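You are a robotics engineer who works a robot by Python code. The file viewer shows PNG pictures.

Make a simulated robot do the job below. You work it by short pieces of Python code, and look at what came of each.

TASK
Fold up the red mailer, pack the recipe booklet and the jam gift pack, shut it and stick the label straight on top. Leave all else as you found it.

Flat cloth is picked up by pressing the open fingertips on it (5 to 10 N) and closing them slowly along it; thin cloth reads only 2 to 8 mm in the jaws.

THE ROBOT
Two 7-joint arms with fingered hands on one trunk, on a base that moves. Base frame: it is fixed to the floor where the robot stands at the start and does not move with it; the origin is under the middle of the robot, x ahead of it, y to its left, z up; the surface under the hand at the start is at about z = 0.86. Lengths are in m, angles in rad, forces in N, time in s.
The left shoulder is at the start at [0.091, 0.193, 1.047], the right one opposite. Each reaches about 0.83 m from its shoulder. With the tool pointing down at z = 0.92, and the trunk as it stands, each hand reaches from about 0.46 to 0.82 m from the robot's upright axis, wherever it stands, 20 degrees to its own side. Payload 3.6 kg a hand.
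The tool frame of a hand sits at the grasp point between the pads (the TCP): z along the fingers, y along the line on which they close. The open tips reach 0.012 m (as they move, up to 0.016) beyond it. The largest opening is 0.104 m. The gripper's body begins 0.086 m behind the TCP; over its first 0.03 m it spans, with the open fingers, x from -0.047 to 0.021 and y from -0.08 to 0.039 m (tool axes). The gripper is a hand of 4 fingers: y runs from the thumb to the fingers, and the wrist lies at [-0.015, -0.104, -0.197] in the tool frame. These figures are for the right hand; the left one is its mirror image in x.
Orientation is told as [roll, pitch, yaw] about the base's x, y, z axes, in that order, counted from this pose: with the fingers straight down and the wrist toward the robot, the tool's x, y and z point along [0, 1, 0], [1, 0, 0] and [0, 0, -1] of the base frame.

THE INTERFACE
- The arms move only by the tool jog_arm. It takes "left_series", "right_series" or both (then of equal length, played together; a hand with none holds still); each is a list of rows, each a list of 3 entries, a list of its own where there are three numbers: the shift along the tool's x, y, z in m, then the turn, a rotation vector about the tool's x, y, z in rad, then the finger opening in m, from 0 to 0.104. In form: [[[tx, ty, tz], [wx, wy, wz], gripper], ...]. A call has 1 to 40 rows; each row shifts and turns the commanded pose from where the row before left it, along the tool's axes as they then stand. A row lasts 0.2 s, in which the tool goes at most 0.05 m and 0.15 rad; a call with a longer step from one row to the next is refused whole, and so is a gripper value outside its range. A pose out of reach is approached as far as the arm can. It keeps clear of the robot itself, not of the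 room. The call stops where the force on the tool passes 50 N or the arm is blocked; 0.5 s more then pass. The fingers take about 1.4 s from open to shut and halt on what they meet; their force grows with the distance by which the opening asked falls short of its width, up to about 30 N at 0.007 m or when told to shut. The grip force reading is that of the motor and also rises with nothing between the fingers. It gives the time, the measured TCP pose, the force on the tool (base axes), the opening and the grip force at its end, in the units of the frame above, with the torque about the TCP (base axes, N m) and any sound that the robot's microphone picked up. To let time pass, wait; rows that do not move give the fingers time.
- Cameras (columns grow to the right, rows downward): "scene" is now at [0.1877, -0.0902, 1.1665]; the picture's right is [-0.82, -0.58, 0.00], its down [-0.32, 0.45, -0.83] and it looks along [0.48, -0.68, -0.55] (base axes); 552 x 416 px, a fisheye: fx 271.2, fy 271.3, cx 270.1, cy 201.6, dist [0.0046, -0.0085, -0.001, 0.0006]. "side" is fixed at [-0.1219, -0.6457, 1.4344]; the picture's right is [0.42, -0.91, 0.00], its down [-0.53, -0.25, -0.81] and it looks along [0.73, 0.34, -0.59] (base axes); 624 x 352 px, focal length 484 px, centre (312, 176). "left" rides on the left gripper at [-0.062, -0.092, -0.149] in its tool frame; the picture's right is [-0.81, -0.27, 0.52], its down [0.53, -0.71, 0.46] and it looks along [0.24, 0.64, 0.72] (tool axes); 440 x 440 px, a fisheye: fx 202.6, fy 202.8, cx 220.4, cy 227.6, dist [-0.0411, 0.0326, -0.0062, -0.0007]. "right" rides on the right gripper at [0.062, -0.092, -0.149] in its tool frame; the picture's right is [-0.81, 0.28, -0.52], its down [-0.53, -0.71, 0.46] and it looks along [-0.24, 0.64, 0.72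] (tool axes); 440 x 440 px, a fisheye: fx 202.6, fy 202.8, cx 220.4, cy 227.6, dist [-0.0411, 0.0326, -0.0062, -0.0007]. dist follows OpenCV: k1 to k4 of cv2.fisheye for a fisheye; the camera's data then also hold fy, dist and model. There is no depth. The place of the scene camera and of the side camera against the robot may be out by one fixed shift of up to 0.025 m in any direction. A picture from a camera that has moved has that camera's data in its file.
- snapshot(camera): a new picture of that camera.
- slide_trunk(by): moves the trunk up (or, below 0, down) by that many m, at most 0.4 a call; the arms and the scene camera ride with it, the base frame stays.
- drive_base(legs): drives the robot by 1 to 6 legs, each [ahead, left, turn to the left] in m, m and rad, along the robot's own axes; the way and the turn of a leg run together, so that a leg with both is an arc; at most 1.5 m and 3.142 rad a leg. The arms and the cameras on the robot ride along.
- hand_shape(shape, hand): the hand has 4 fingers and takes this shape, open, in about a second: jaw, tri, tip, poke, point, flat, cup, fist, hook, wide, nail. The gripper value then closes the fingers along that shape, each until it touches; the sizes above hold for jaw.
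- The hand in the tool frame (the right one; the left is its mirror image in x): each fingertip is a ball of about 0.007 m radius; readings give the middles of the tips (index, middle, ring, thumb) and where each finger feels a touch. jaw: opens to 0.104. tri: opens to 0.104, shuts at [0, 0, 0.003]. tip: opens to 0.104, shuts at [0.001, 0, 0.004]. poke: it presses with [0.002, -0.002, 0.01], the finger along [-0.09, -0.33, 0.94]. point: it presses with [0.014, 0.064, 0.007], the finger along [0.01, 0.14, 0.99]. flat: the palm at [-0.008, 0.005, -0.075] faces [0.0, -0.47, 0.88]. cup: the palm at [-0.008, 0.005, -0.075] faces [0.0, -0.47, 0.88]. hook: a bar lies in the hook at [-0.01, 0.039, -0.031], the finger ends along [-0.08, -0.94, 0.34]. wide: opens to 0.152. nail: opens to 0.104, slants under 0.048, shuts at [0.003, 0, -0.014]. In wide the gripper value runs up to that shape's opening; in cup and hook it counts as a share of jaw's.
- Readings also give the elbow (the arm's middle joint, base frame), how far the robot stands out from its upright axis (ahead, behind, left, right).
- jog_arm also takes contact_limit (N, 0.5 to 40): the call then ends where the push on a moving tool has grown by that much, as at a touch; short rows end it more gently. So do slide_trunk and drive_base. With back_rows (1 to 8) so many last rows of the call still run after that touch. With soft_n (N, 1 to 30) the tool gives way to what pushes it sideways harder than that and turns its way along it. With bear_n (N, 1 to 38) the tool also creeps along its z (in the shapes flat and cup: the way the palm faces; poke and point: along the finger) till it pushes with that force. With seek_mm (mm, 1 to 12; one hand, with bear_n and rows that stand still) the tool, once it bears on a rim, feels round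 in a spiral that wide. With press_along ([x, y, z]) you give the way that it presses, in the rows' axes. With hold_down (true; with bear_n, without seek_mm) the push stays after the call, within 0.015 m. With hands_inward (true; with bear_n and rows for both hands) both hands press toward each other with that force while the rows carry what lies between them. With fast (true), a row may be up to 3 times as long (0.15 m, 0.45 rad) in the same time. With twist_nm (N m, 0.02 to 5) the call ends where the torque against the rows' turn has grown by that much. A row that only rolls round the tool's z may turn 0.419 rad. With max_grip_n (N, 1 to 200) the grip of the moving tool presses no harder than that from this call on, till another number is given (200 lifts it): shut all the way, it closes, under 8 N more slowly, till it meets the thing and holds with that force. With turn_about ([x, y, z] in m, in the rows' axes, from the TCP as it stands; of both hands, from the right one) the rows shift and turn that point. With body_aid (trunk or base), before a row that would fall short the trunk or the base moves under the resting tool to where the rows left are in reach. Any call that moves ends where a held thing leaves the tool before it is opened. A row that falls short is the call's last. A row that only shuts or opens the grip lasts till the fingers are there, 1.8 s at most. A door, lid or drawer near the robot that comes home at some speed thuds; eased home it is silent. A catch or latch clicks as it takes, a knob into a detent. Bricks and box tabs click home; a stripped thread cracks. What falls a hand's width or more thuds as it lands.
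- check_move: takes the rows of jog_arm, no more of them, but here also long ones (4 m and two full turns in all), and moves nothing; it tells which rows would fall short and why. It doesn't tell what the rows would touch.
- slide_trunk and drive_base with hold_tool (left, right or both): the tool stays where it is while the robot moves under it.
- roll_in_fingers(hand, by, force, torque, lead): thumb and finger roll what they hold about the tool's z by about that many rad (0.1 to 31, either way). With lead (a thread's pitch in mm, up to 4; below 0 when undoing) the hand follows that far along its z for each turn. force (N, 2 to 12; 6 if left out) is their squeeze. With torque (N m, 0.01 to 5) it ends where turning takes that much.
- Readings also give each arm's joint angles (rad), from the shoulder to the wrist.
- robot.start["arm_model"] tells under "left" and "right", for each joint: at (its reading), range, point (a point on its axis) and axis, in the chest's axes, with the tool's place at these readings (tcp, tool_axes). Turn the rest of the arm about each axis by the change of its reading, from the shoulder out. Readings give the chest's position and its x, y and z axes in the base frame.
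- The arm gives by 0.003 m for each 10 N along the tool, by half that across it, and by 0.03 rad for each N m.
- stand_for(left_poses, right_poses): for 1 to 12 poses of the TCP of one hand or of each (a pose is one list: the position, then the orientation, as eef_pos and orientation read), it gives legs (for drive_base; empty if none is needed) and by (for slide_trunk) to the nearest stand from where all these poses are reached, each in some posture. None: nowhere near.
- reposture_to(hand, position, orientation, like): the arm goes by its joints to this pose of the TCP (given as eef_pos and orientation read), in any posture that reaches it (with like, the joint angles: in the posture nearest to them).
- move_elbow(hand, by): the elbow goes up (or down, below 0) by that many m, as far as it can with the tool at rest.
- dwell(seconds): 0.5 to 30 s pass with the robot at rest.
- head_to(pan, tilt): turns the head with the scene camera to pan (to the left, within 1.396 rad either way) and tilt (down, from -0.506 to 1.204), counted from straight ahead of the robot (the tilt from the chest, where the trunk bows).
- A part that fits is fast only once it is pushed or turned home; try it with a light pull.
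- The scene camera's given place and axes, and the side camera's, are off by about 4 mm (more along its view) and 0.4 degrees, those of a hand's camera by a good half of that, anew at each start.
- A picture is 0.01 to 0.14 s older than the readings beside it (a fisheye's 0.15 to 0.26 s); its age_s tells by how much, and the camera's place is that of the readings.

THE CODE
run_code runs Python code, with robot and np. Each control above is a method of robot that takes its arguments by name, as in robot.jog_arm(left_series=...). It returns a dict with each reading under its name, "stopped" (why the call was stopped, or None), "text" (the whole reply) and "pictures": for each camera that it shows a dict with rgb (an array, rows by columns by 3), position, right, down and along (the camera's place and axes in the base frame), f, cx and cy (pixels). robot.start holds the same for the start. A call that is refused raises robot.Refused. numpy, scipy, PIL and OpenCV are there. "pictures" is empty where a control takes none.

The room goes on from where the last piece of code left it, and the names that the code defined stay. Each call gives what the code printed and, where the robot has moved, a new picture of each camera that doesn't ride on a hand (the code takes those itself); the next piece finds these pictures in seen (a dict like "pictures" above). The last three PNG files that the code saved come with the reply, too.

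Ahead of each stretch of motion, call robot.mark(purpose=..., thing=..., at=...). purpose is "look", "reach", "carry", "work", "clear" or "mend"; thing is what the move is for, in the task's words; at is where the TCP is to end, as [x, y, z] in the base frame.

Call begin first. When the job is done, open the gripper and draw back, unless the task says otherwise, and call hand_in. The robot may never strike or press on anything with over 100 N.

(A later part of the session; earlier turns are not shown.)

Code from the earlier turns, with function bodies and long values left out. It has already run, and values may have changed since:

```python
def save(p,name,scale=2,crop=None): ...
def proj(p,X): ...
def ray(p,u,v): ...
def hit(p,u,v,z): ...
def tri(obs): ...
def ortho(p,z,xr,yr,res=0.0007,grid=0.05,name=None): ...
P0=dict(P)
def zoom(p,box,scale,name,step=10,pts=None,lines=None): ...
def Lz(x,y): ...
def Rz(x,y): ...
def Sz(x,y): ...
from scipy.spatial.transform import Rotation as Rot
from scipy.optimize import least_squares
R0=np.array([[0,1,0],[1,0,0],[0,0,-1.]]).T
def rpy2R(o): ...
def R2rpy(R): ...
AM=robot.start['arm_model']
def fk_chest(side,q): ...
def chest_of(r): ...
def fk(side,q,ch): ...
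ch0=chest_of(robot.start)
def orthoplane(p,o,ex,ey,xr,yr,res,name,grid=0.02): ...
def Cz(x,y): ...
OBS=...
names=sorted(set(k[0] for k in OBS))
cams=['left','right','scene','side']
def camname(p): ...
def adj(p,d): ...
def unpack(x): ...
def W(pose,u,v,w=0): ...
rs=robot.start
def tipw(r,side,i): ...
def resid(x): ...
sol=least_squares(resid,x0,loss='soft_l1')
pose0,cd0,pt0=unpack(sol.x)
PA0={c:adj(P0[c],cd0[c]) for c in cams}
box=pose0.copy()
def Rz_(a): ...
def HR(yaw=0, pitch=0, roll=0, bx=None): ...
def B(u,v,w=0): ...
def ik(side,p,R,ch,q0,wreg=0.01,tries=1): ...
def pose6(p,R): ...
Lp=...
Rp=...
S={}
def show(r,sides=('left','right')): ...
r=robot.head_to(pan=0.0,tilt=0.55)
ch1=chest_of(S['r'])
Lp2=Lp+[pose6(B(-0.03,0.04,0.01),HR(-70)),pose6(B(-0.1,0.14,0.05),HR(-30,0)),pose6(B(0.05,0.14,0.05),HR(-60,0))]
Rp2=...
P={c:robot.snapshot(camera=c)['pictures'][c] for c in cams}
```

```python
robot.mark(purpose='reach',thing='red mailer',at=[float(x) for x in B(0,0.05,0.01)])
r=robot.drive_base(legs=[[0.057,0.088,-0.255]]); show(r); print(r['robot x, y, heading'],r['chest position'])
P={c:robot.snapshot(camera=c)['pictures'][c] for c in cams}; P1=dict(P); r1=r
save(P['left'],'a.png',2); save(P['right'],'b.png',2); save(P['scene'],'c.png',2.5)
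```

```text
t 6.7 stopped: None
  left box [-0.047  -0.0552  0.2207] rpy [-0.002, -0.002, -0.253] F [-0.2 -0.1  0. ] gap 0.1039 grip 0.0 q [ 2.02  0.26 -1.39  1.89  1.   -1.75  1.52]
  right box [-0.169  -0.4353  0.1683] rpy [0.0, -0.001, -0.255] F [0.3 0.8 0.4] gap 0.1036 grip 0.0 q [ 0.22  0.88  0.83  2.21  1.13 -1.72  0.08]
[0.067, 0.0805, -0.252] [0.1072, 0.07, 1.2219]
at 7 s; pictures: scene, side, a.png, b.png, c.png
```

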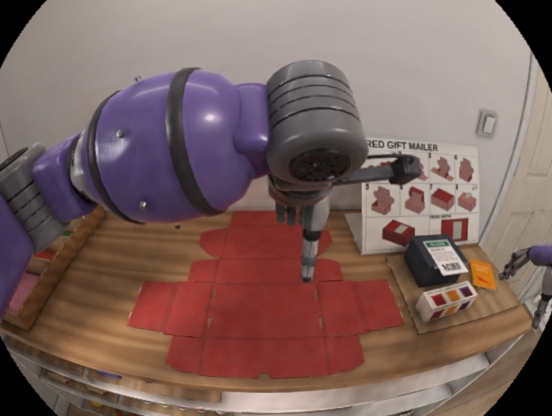

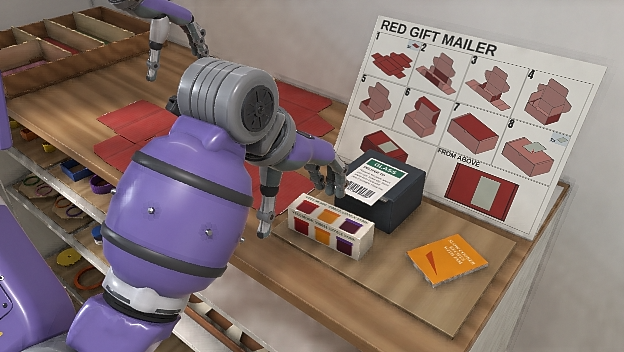

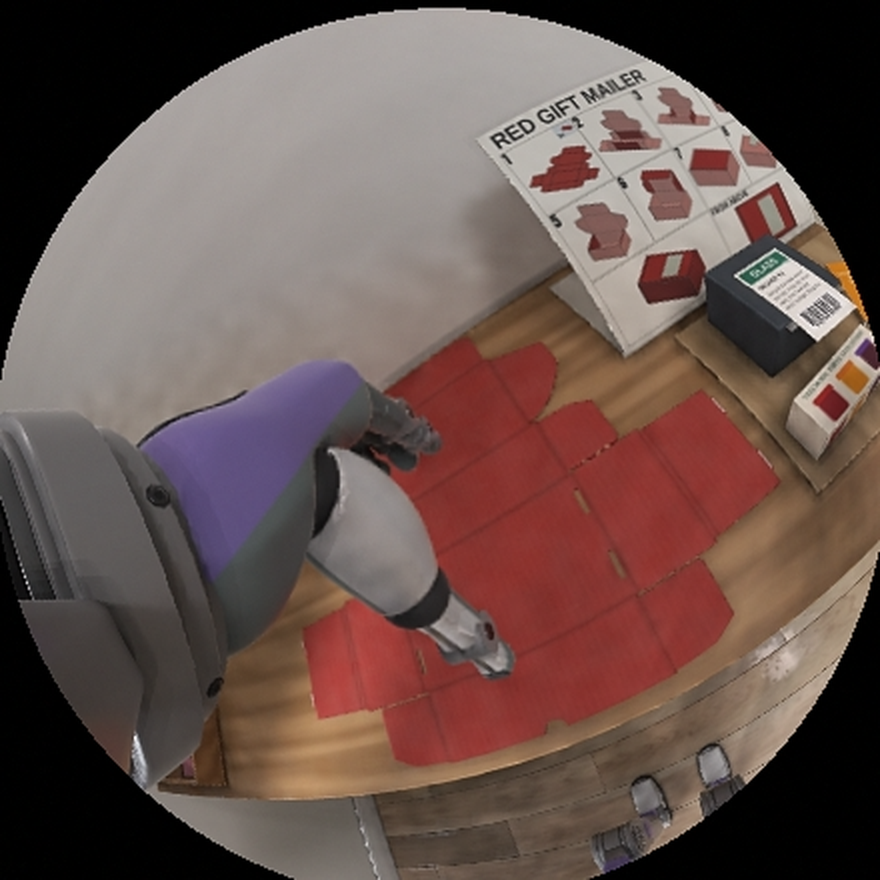

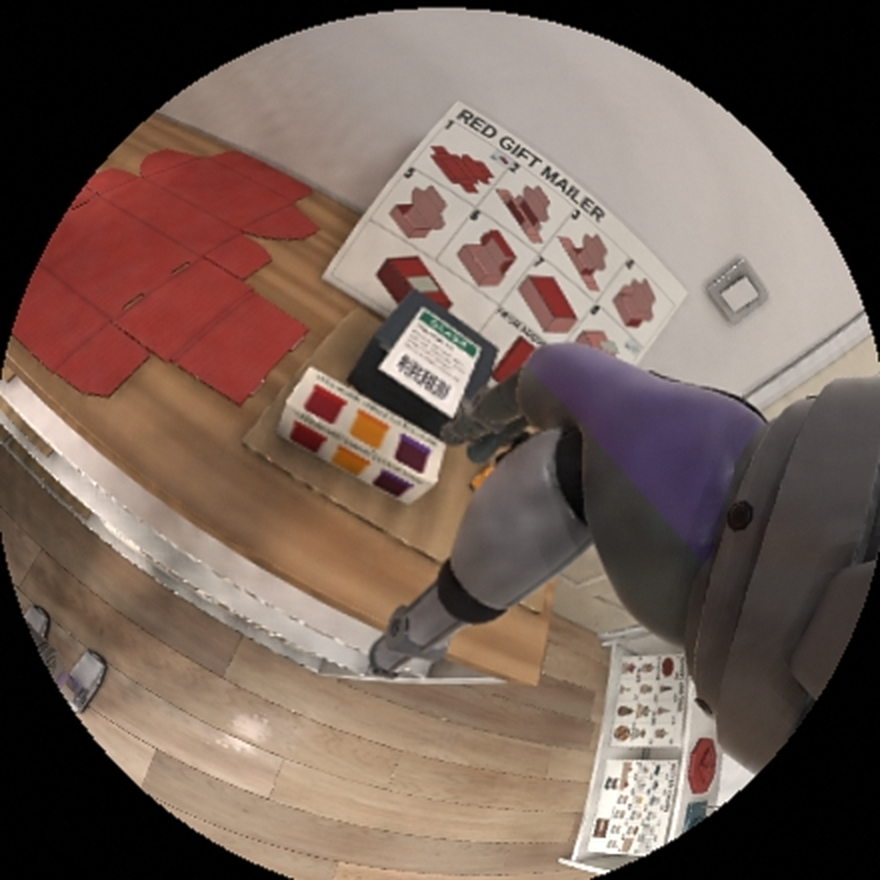

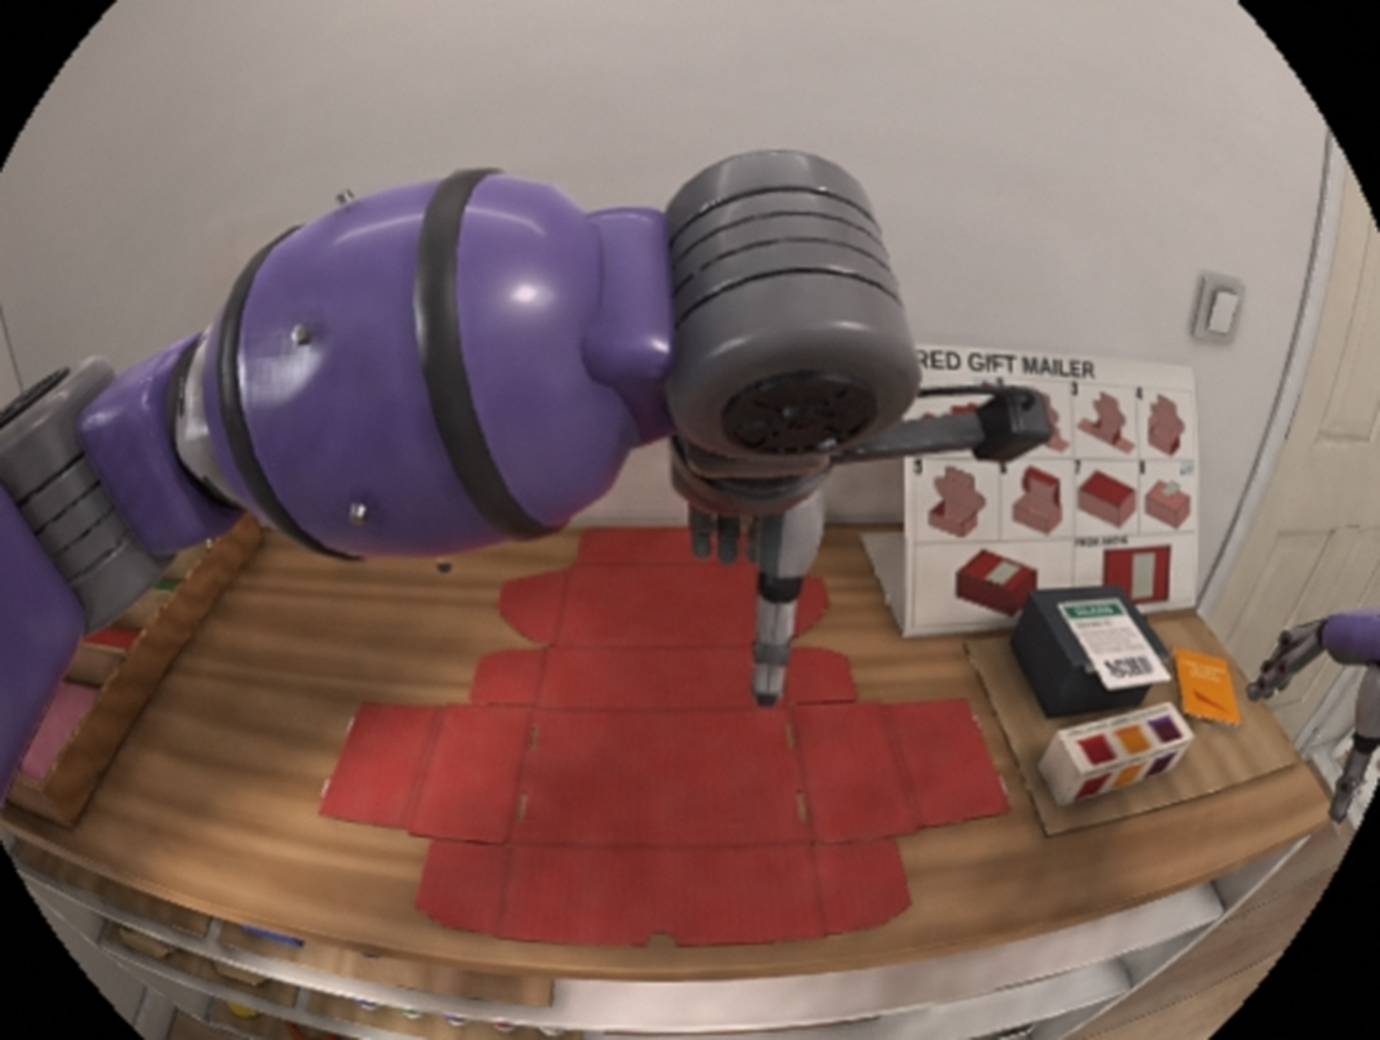

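```python
def adj2(p,d,head=0.0,kind='hand'):
    q=dict(p); Rc=np.array([p['right'],p['down'],p['along']],float).T
    u,_,vt=np.linalg.svd(Rc); Rc=u@vt
    q['position']=np.asarray(p['position'])+(Rc@d[:3] if kind=='hand' else Rz_(head)@d[:3])
    Rn=Rc@Rot.from_rotvec(d[3:6]).as_matrix()
    q['right'],q['down'],q['along']=Rn.T
    return q
def C1(x,y): return (P1['scene'],x/2.5-0.5,y/2.5-0.5)
def L1(x,y): return (P1['left'],x/2-0.5,y/2-0.5)
def R1(x,y): return (P1['right'],x/2-0.5,y/2-0.5)
def outline():
    h=[(-0.1545,0.011),(-0.154,0.1144),(-0.1495,0.1584),(-0.1367,0.182),(-0.0768,0.1812),(-0.075,0.116),(-0.0727,0.116),(-0.0727,0.2),(-0.068,0.207),(-0.066,0.2886),(0.066,0.2886),(0.068,0.207),(0.0727,0.2),(0.0727,0.116),(0.075,0.181),(0.1367,0.182),(0.1495,0.1584),(0.156,0.108),(0.165,0.14),(0.19,0.168),(0.225,0.181),(0.261,0.18),(0.291,0.107),(0.366,0.10)]
    return [B(u,v) for u,v in h]+[B(u,-v) for u,v in h[::-1]]
zoom(P1['scene'],(115,195,420,390),4.5,'a.png')
zoom(P1['left'],(140,150,400,395),5,'b.png')
zoom(P1['right'],(0,60,180,215),7,'c.png')
```

```text
at 7 s; pictures: a.png, b.png, c.png
```

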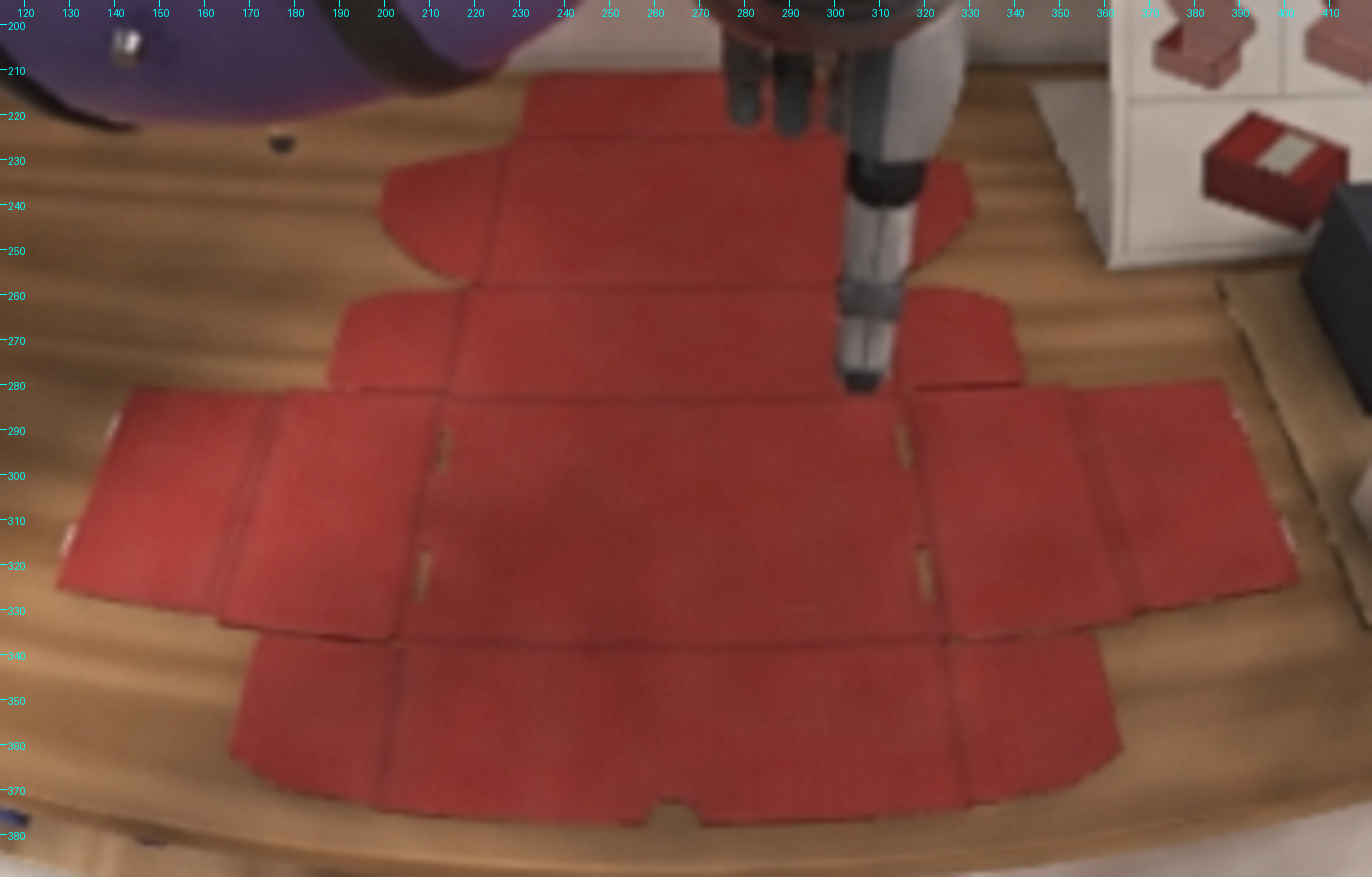

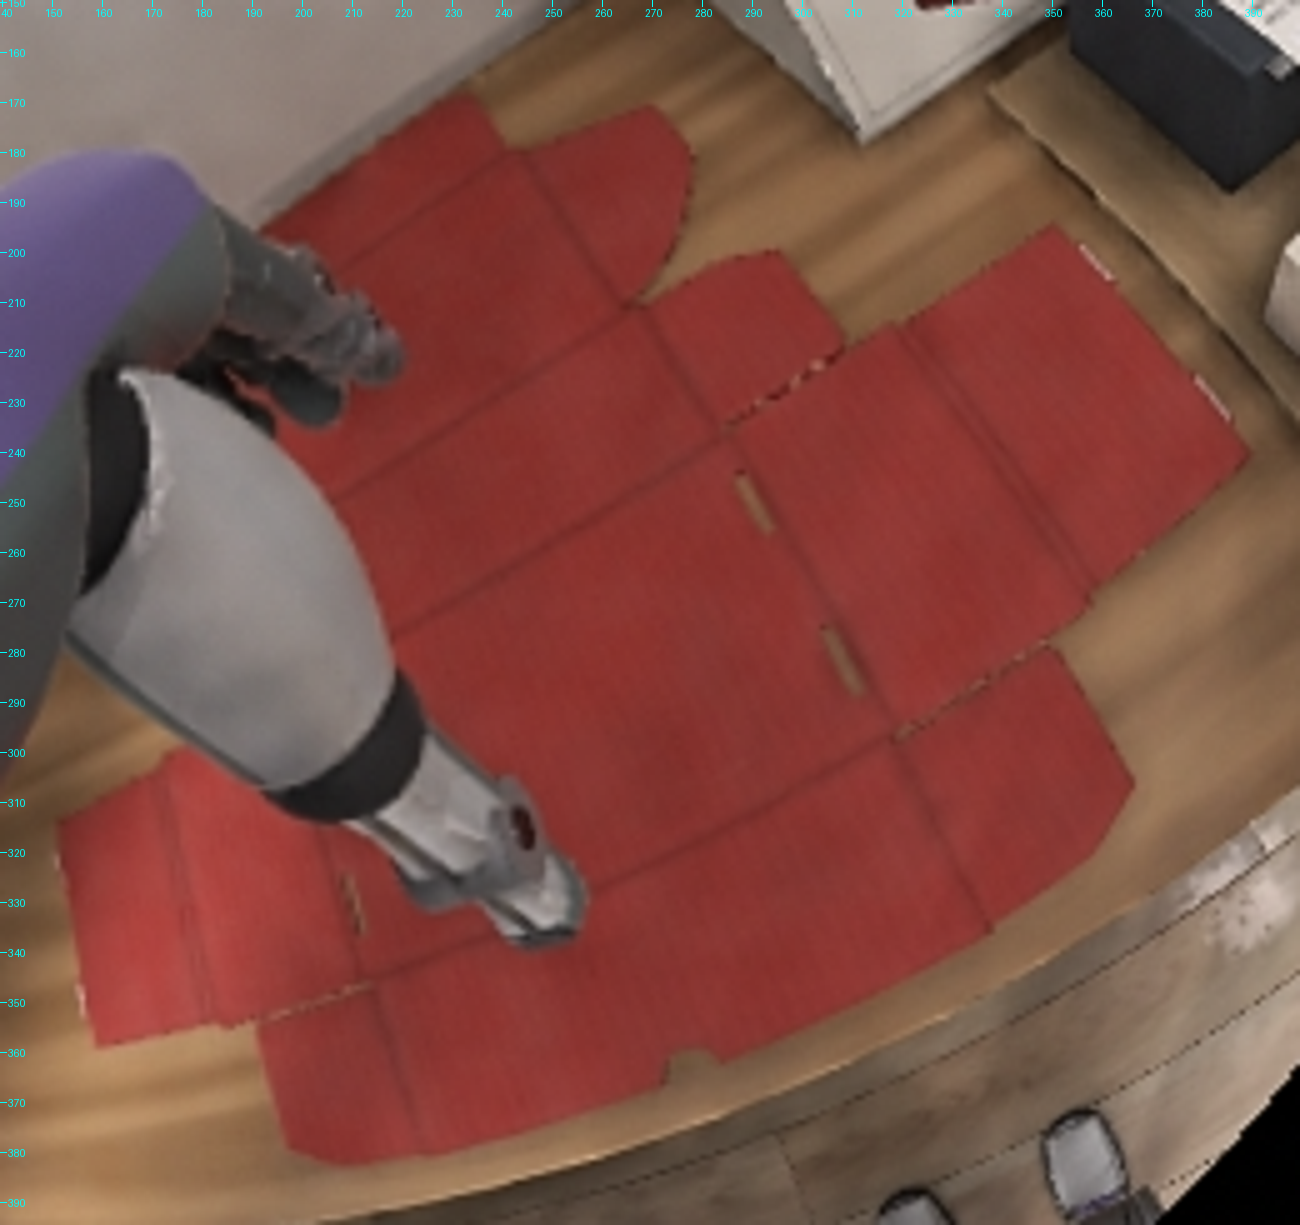

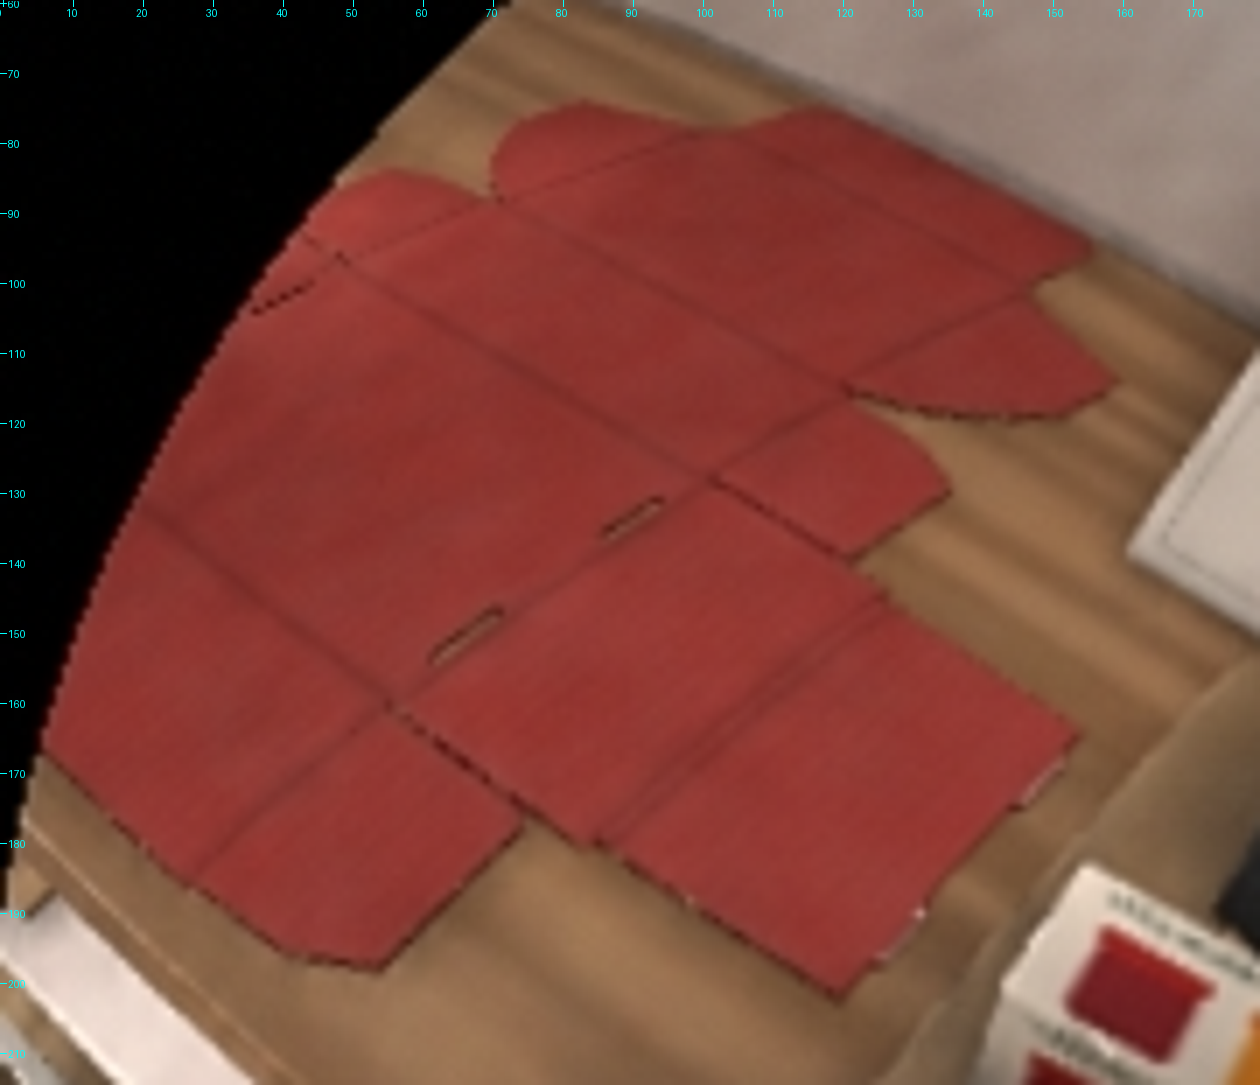

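```python
def C1(x,y): return (P1['scene'],115+x/4.5-0.5,195+y/4.5-0.5)
def L1(x,y): return (P1['left'],140+x/5-0.5,150+y/5-0.5)
def R1(x,y): return (P1['right'],x/7-0.5,60+y/7-0.5)
add={('bF',-1):[C1(947,641),L1(896,739),R1(392,706)],('bF',1):[C1(399,643),L1(368,984)],
('bB',-1):[C1(907,393),L1(727,432),R1(712,478)],('bB',1):[C1(440,396),R1(344,262)],
('fw',-1):[C1(968,806),L1(993,931),R1(187,886)],('fw',1):[C1(380,810),L1(425,1155)],
('eFa',-1):[C1(1094,631),L1(1052,646),R1(524,826)],('eFa',1):[C1(258,634),L1(255,1024)],
('eFb',-1):[C1(1124,750),L1(1136,785),R1(380,970)],('eFb',1):[C1(228,752),L1(286,1147)],
('inF',-1):[C1(1301,581),L1(1253,455),R1(838,1000)],('inF',1):[C1(55,588),L1(96,1048)],
('inB',-1):[C1(1223,379),L1(1054,224),R1(1083,735)],('inB',1):[C1(135,387),L1(58,820)],
('eBa',-1):[C1(1025,382),L1(846,345),R1(851,558)],('eBa',1):[C1(326,387)],
('dust',-1):[C1(964,163),L1(655,104),R1(1119,380)],('dust',1):[C1(388,171)],
('s1',-1):[C1(925,573),L1(845,660),R1(467,635)],('s1',1):[C1(423,577),L1(354,903)],
('s2',-1):[C1(905,446),L1(755,503),R1(633,517)],('s2',1):[C1(445,449),R1(283,298)],
('notch',-1):[C1(700,825),L1(724,1063)],('notch',1):[C1(646,826),L1(665,1084)],
('lid',1):[C1(478,286)],('lid',-1):[L1(628,305),R1(845,386)],('lidF',1):[C1(510,140)]}
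for k,v in add.items(): OBS.setdefault(k,[]).extend(v)
def info(p):
    for c in cams:
        if p is P0[c]: return c,0.004
        if p is P1[c]: return c,-0.252
def cal(p,c,d,head): return adj2(p,d,head if c=='scene' else 0.0,'hand' if c in('left','right') else 'fix')
extra=[(P0['scene'],tipw(rs,'right',3),(170+862/5-.5,694/5-.5)),(P0['side'],tipw(rs,'left',3),(80+300/7-.5,80+27/7-.5)),
       (P0['left'],tipw(rs,'left',3),(140+658/6-.5,170+975/6-.5)),(P0['left'],tipw(rs,'left',0),(140+452/6-.5,170+307/6-.5)),
       (P1['scene'],tipw(r1,'left',3),C1(862,372)[1:]),(P1['scene'],tipw(r1,'left',1),C1(792,122)[1:]),(P1['scene'],tipw(r1,'left',2),C1(745,112)[1:]),
       (P1['right'],tipw(r1,'right',3),(385/2-.5,659/2-.5)),(P1['right'],tipw(r1,'right',0),(453/2-.5,432/2-.5))]
ZFIX=[]
def resid(x):
    pose,cd,pt=unpack(x); r=[]
    PA={id(p):cal(p,info(p)[0],cd[info(p)[0]],info(p)[1]) for p in list(P0.values())+list(P1.values())}
    for (n,s),obs in OBS.items():
        X=W(pose,pt[n][0],s*pt[n][1])
        for p,u,v in obs: r+=list((proj(PA[id(p)],X)-[u,v])/0.5)
    for p,X,uv in extra: r+=list((proj(PA[id(p)],X)-uv)/1.5)
    for c in cams:
        r+=list(cd[c][:3]/(0.002 if c in('left','right') else 0.015))+list(cd[c][3:]/(0.004 if c in('left','right') else 0.006))
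    r+=[(pt['bF'][0]+pt['bB'][0])/1e-4]+[(pose[3]-z)/0.0005 for z in ZFIX]
    return np.array(r)
x1=sol.x.copy(); x1[4:28]=0
sol=least_squares(resid,x1,loss='soft_l1'); pose0,cd0,pt0=unpack(sol.x)
print(pose0.round(4),np.sqrt(np.mean(sol.fun**2))); print(np.sqrt(np.diag(np.linalg.inv(sol.jac.T@sol.jac)))[:4])
for c in cams: print(c,cd0[c].round(4))
print({n:pt0[n].round(4).tolist() for n in names})
print(sol.fun[-43:-25].round(1))
box=pose0.copy()
def snap(c):
    r=robot.snapshot(camera=c); return cal(r['pictures'][c],c,cd0[c],S['r']['robot x, y, heading'][2])
def cur(side):
    r=S['r']; return np.array(r[side+'_eef_pos']),rpy2R(r[side+'_orientation'])
G={'left':0.104,'right':0.104}
def nrows(p0,Ra,p1,Rb,vs,ws): return max(1,int(np.ceil(max(np.linalg.norm(p1-p0)/vs,np.linalg.norm(Rot.from_matrix(Ra.T@Rb).as_rotvec())/ws)-1e-6)))
def dense(side,wps,vs=0.03,ws=0.12,start=None):
    # wps: (p,R,gap[,n]); gives one pose a row
    p0,Ra=start if start is not None else cur(side); g0=G[side]; out=[]
    for w in wps:
        p1=np.asarray(w[0],float); Rb=Ra if w[1] is None else w[1]; g1=g0 if len(w)<3 or w[2] is None else w[2]
        n=w[3] if len(w)>3 else nrows(p0,Ra,p1,Rb,vs,ws)
        rv=Rot.from_matrix(Ra.T@Rb).as_rotvec()
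        for i in range(1,n+1):
            t=i/n; out.append((p0+(p1-p0)*t,Ra@Rot.from_rotvec(rv*t).as_matrix(),g1))
        p0,Ra,g0=p1,Rb,g1
    return out
def torows(side,ps,start=None):
    p0,Ra=start if start is not None else cur(side); rows=[]
    for p,R,g in ps:
        rows.append([[float(x) for x in Ra.T@(p-p0)],[float(x) for x in Rot.from_matrix(Ra.T@R).as_rotvec()],float(g)]); p0,Ra=p,R
    return rows
def go(left=None,right=None,vs=0.03,ws=0.12,check=False,quiet=False,**kw):
    D={s:dense(s,w,vs,ws) for s,w in (('left',left),('right',right)) if w is not None}
    n=max(len(d) for d in D.values())
    for s in D: D[s]+= [D[s][-1]]*(n-len(D[s]))
    args={s+'_series':torows(s,D[s]) for s in D}
    if check:
        c=robot.check_move(**args); print(n,'rows:',c['text']); return c
    r=robot.jog_arm(**args,**kw)
    for s in D: G[s]=D[s][-1][2]
    if quiet: S['r']=r
    else: show(r)
    for s in D:
        p,R=cur(s); print('   err',s,(Rz_(-box[2])@(p-D[s][-1][0])).round(4),np.linalg.norm(Rot.from_matrix(R.T@D[s][-1][1]).as_rotvec()).round(3))
    return r
def tobox(X): return Rz_(-box[2])@(np.asarray(X)-B(0,0))
def tips(side):
    return np.array([tobox(tipw(S['r'],side,i)) for i in range(4)]).round(4)
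def mark(purpose,thing,at): robot.mark(purpose=purpose,thing=thing,at=[float(x) for x in at])
go(left=[(B(0.005,0.035,0.03),HR(-75),0.0)],right=[(B(-0.135,-0.06,0.06),HR(15,10),0.045)],check=True)
```

```text
[ 0.5803 -0.0526 -0.2475  0.8636] 0.8324402508088466
[0.00143484 0.000958   0.002998   0.00176105]
left [-0.0014 -0.0019  0.0011 -0.0016 -0.0022 -0.0045]
right [ 0.003  -0.0009  0.0055 -0.0092  0.004  -0.0031]
scene [-0.0001 -0.0089 -0.0164  0.0086  0.0042  0.0029]
side [-0.0025 -0.0062 -0.002   0.0002  0.0062  0.0009]
{'bB': [0.0731, 0.1167], 'bF': [-0.0731, 0.1157], 'dust': [0.2618, 0.1806], 'eBa': [0.076, 0.1804], 'eFa': [-0.076, 0.1808], 'eFb': [-0.1362, 0.1814], 'eFc': [-0.1492, 0.1573], 'fw': [-0.1535, 0.1142], 'inB': [0.0665, 0.2883], 'inF': [-0.0655, 0.2876], 'lid': [0.1566, 0.109], 'lidF': [0.2925, 0.1071], 'notch': [-0.1544, 0.0111], 'oB': [0.0718, 0.2012], 'oF': [-0.0726, 0.198], 's1': [-0.0375, 0.1117], 's2': [0.0382, 0.1116]}
[ 2.2  0.6  0.4  1.  -2.  -3.1  0.4  0.  -0.4 -1.7 -0.4 -0.4 -0.3 -0.8
  0.2 -1.9 -0.6  1.1]
14 rows: right hand would fall short: row 6, 7, 8, 9, 10, 11, 12, 13, 14 (row 6: joint 4 at its end (1 is at the shoulder); short by 0.024 m and 0.017 rad; another posture of the arm reaches the last pose; with body_aid the robot looks for a place from which the rows are in reach)
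left fingertips at the last pose, as now bent (base frame): [[0.588, -0.078, 0.889], [0.605, -0.078, 0.888], [0.622, -0.079, 0.892], [0.593, 0.039, 0.891]]
right fingertips at the last pose, as now bent (base frame): [[0.49, -0.071, 0.931], [0.491, -0.088, 0.93], [0.491, -0.105, 0.934], [0.375, -0.078, 0.912]]
at 7 s; pictures: scene, side
```

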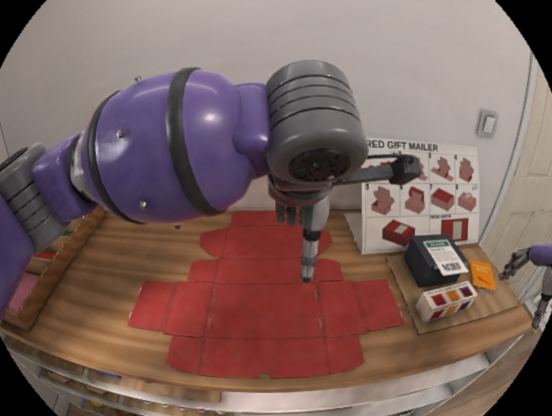

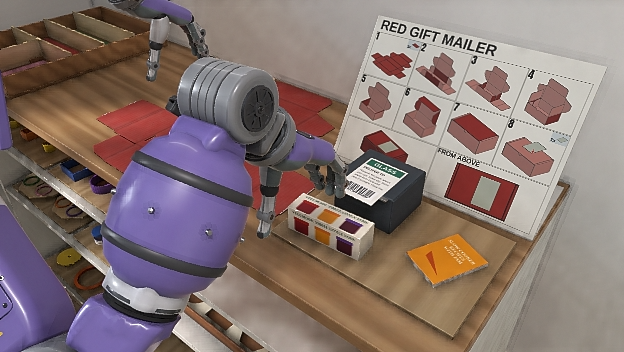

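```python
Lw=[(B(0.005,0.035,0.03),HR(-75),0.0)]
Rw=[(B(-0.09,-0.25,0.12),HR(25,0),0.046),(B(-0.12,-0.06,0.05),HR(25,5),0.046)]
c=go(left=Lw,right=Rw,check=True)
if 'short' not in c['text']:
    mark('reach','red mailer',B(-0.12,-0.06,0.05))
    r=robot.hand_shape(shape='nail',hand='right'); S['r']=r; print(r['right_fingertips'],r['right_finger_gap'])
    r=go(left=Lw,right=Rw)
    print(r['left_fingertips'],r['right_fingertips'])
    P={c:snap(c) for c in cams}
    save(P['right'],'a.png',2.5); save(P['scene'],'b.png',2.5); save(P['left'],'c.png',2.5)
```

```text
14 rows: every row is in reach
left fingertips at the last pose, as now bent (base frame): [[0.588, -0.078, 0.889], [0.605, -0.078, 0.888], [0.622, -0.079, 0.892], [0.593, 0.039, 0.891]]
right fingertips at the last pose, as now bent (base frame): [[0.503, -0.064, 0.915], [0.507, -0.081, 0.915], [0.51, -0.098, 0.918], [0.389, -0.092, 0.906]]
[[0.0003, 0.0581, 0.0033], [-0.01, -0.0033, -0.0464], [-0.0254, -0.0058, -0.0517], [-0.0006, -0.0591, 0.0018]] 0.0988
t 11.0 stopped: None
  left box [0.0036 0.0362 0.0279] rpy [-0.004, 0.003, -1.56] F [-0.3 -0.3 -1.5] gap 0.0001 grip 0.0 q [ 1.65  0.6  -1.46  1.49  1.62 -0.89 -0.55]
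  right box [-0.1237 -0.0611  0.0496] rpy [-0.003, -0.081, 0.19] F [-0.2  0.3 -0.2] gap 0.0443 grip 0.1 q [ 0.7   0.5  -0.61  2.38  0.35 -1.56  0.46]
  | left joints allow a turn about the tool's z of: [1.396, -3.665]
  | right joints allow a turn about the tool's z of: [1.222, -4.189]
   err left [-0.0014  0.0012 -0.0021] 0.006
   err right [-0.0037 -0.0011 -0.0004] 0.007
[[-0.0063, 0.0037, 0.005], [0.0107, 0.0058, 0.004], [0.0276, 0.0055, 0.0004], [-0.0009, -0.0111, 0.0032]] [[0.002, 0.0296, -0.0133], [-0.0089, -0.0036, -0.0467], [-0.0252, -0.0077, -0.0547], [0.0011, -0.03, -0.0139]]
at 11 s; pictures: scene, side, a.png, b.png, c.png
```

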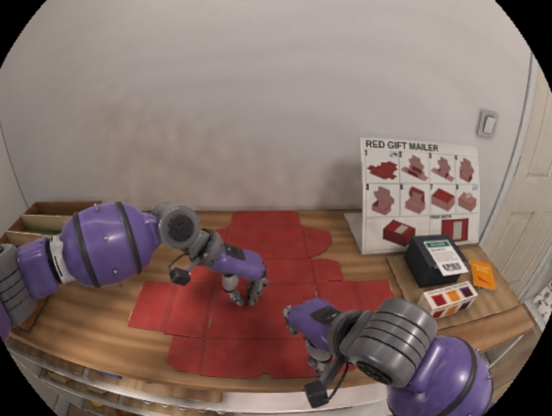

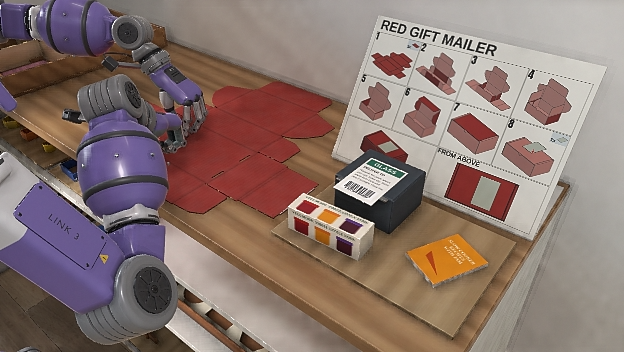

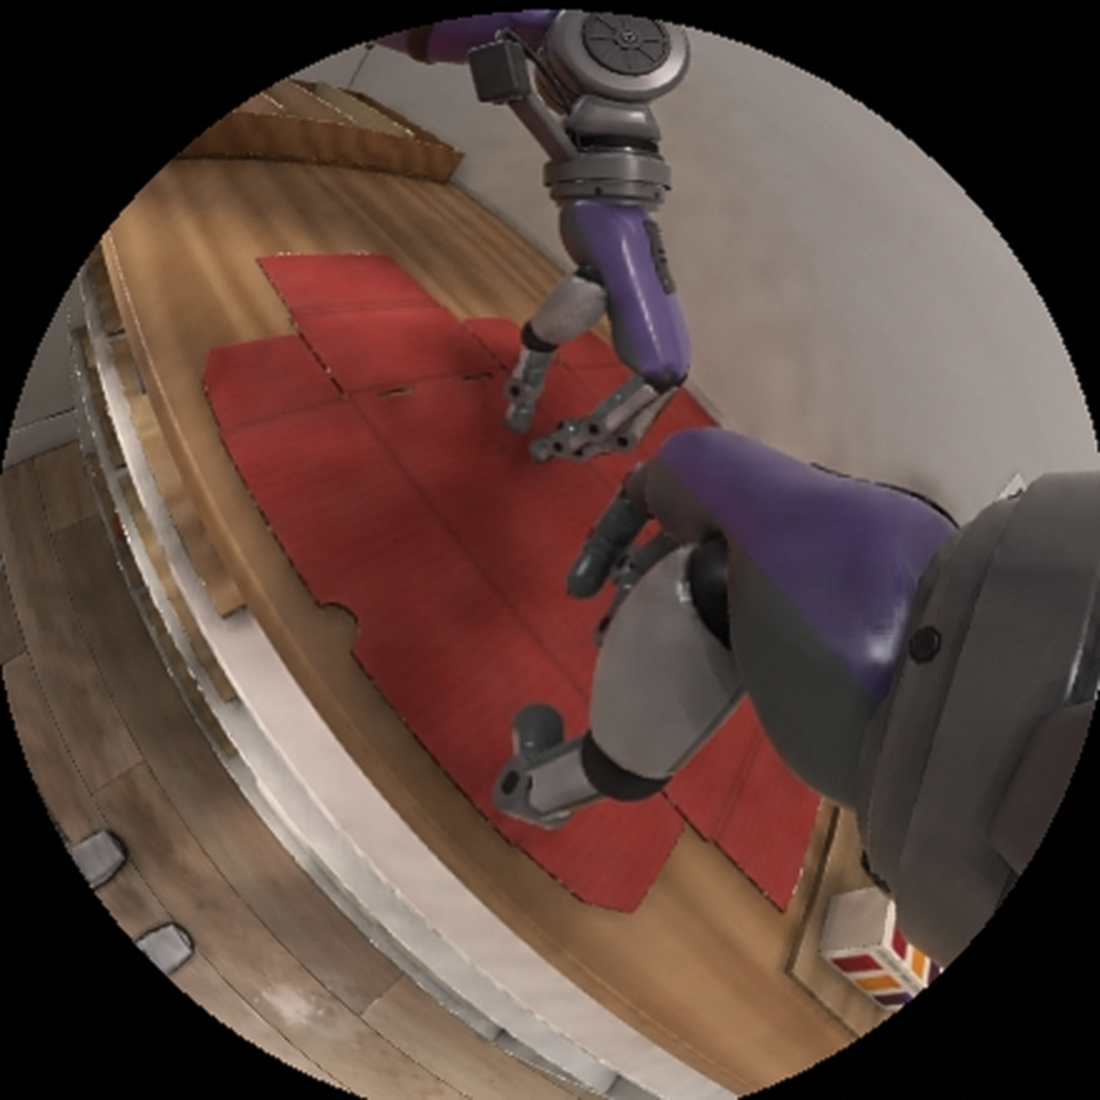

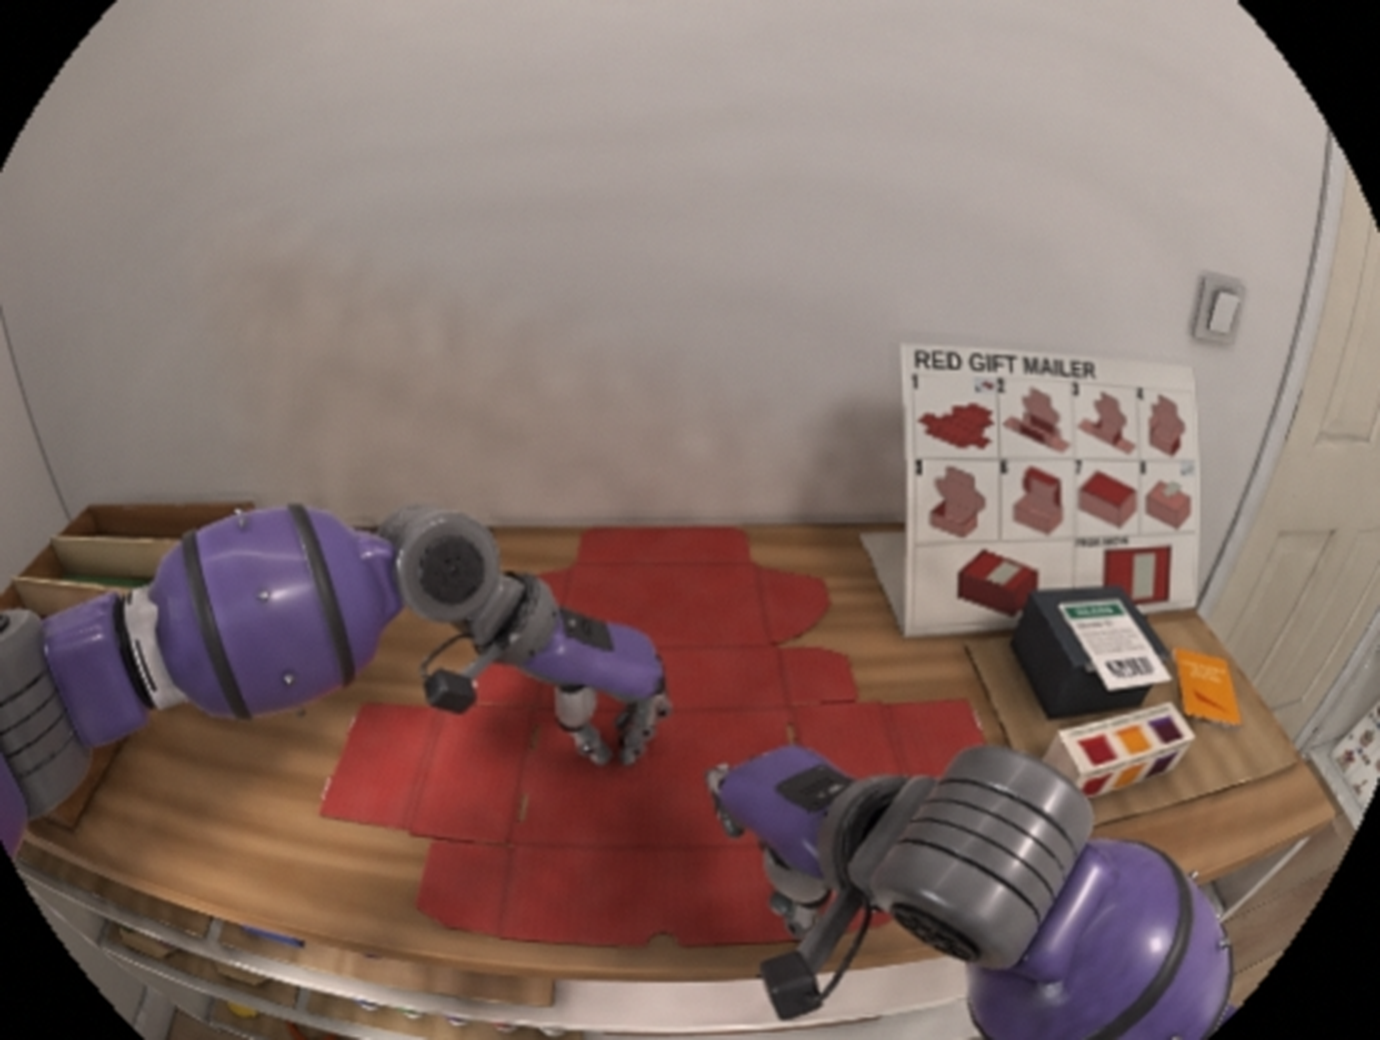

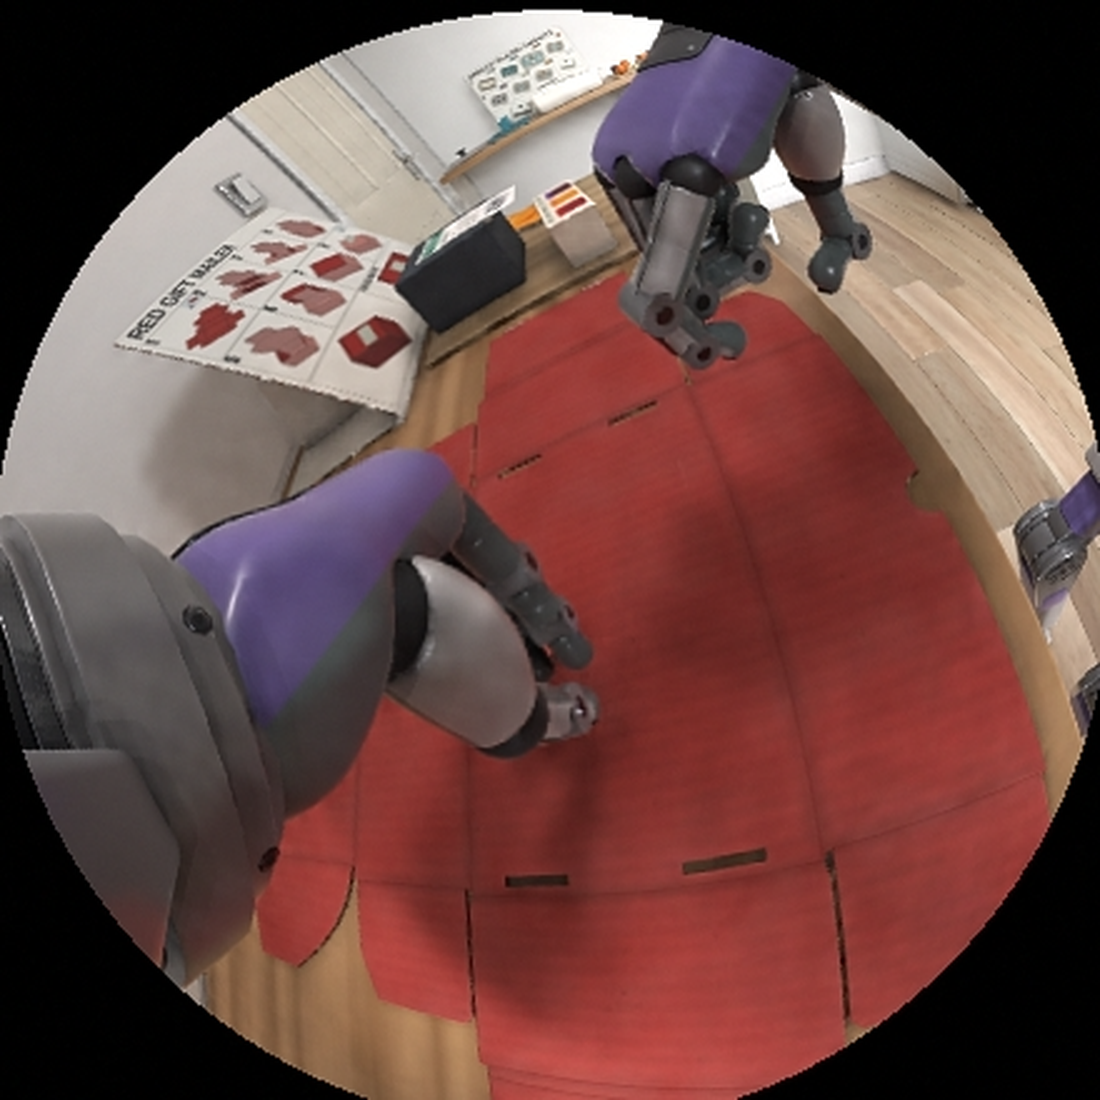

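```python
rr=S['r']
zoom(P['left'],(235,50,365,160),10,'a.png',pts=[tipw(rr,'right',i) for i in range(4)])
zoom(P['right'],(180,190,290,340),8,'b.png',pts=[tipw(rr,'right',i) for i in range(4)])
pR,RR=cur('right')
orthoplane(P['left'],pR,RR[:,1],RR[:,2],(-0.08,0.08),(-0.11,0.02),0.00015,'c.png',grid=0.01)
print((P['left']['position']-pR)@RR)
```

```text
[ 0.13287686  0.12174934 -0.1199918 ]
at 11 s; pictures: a.png, b.png, c.png
```

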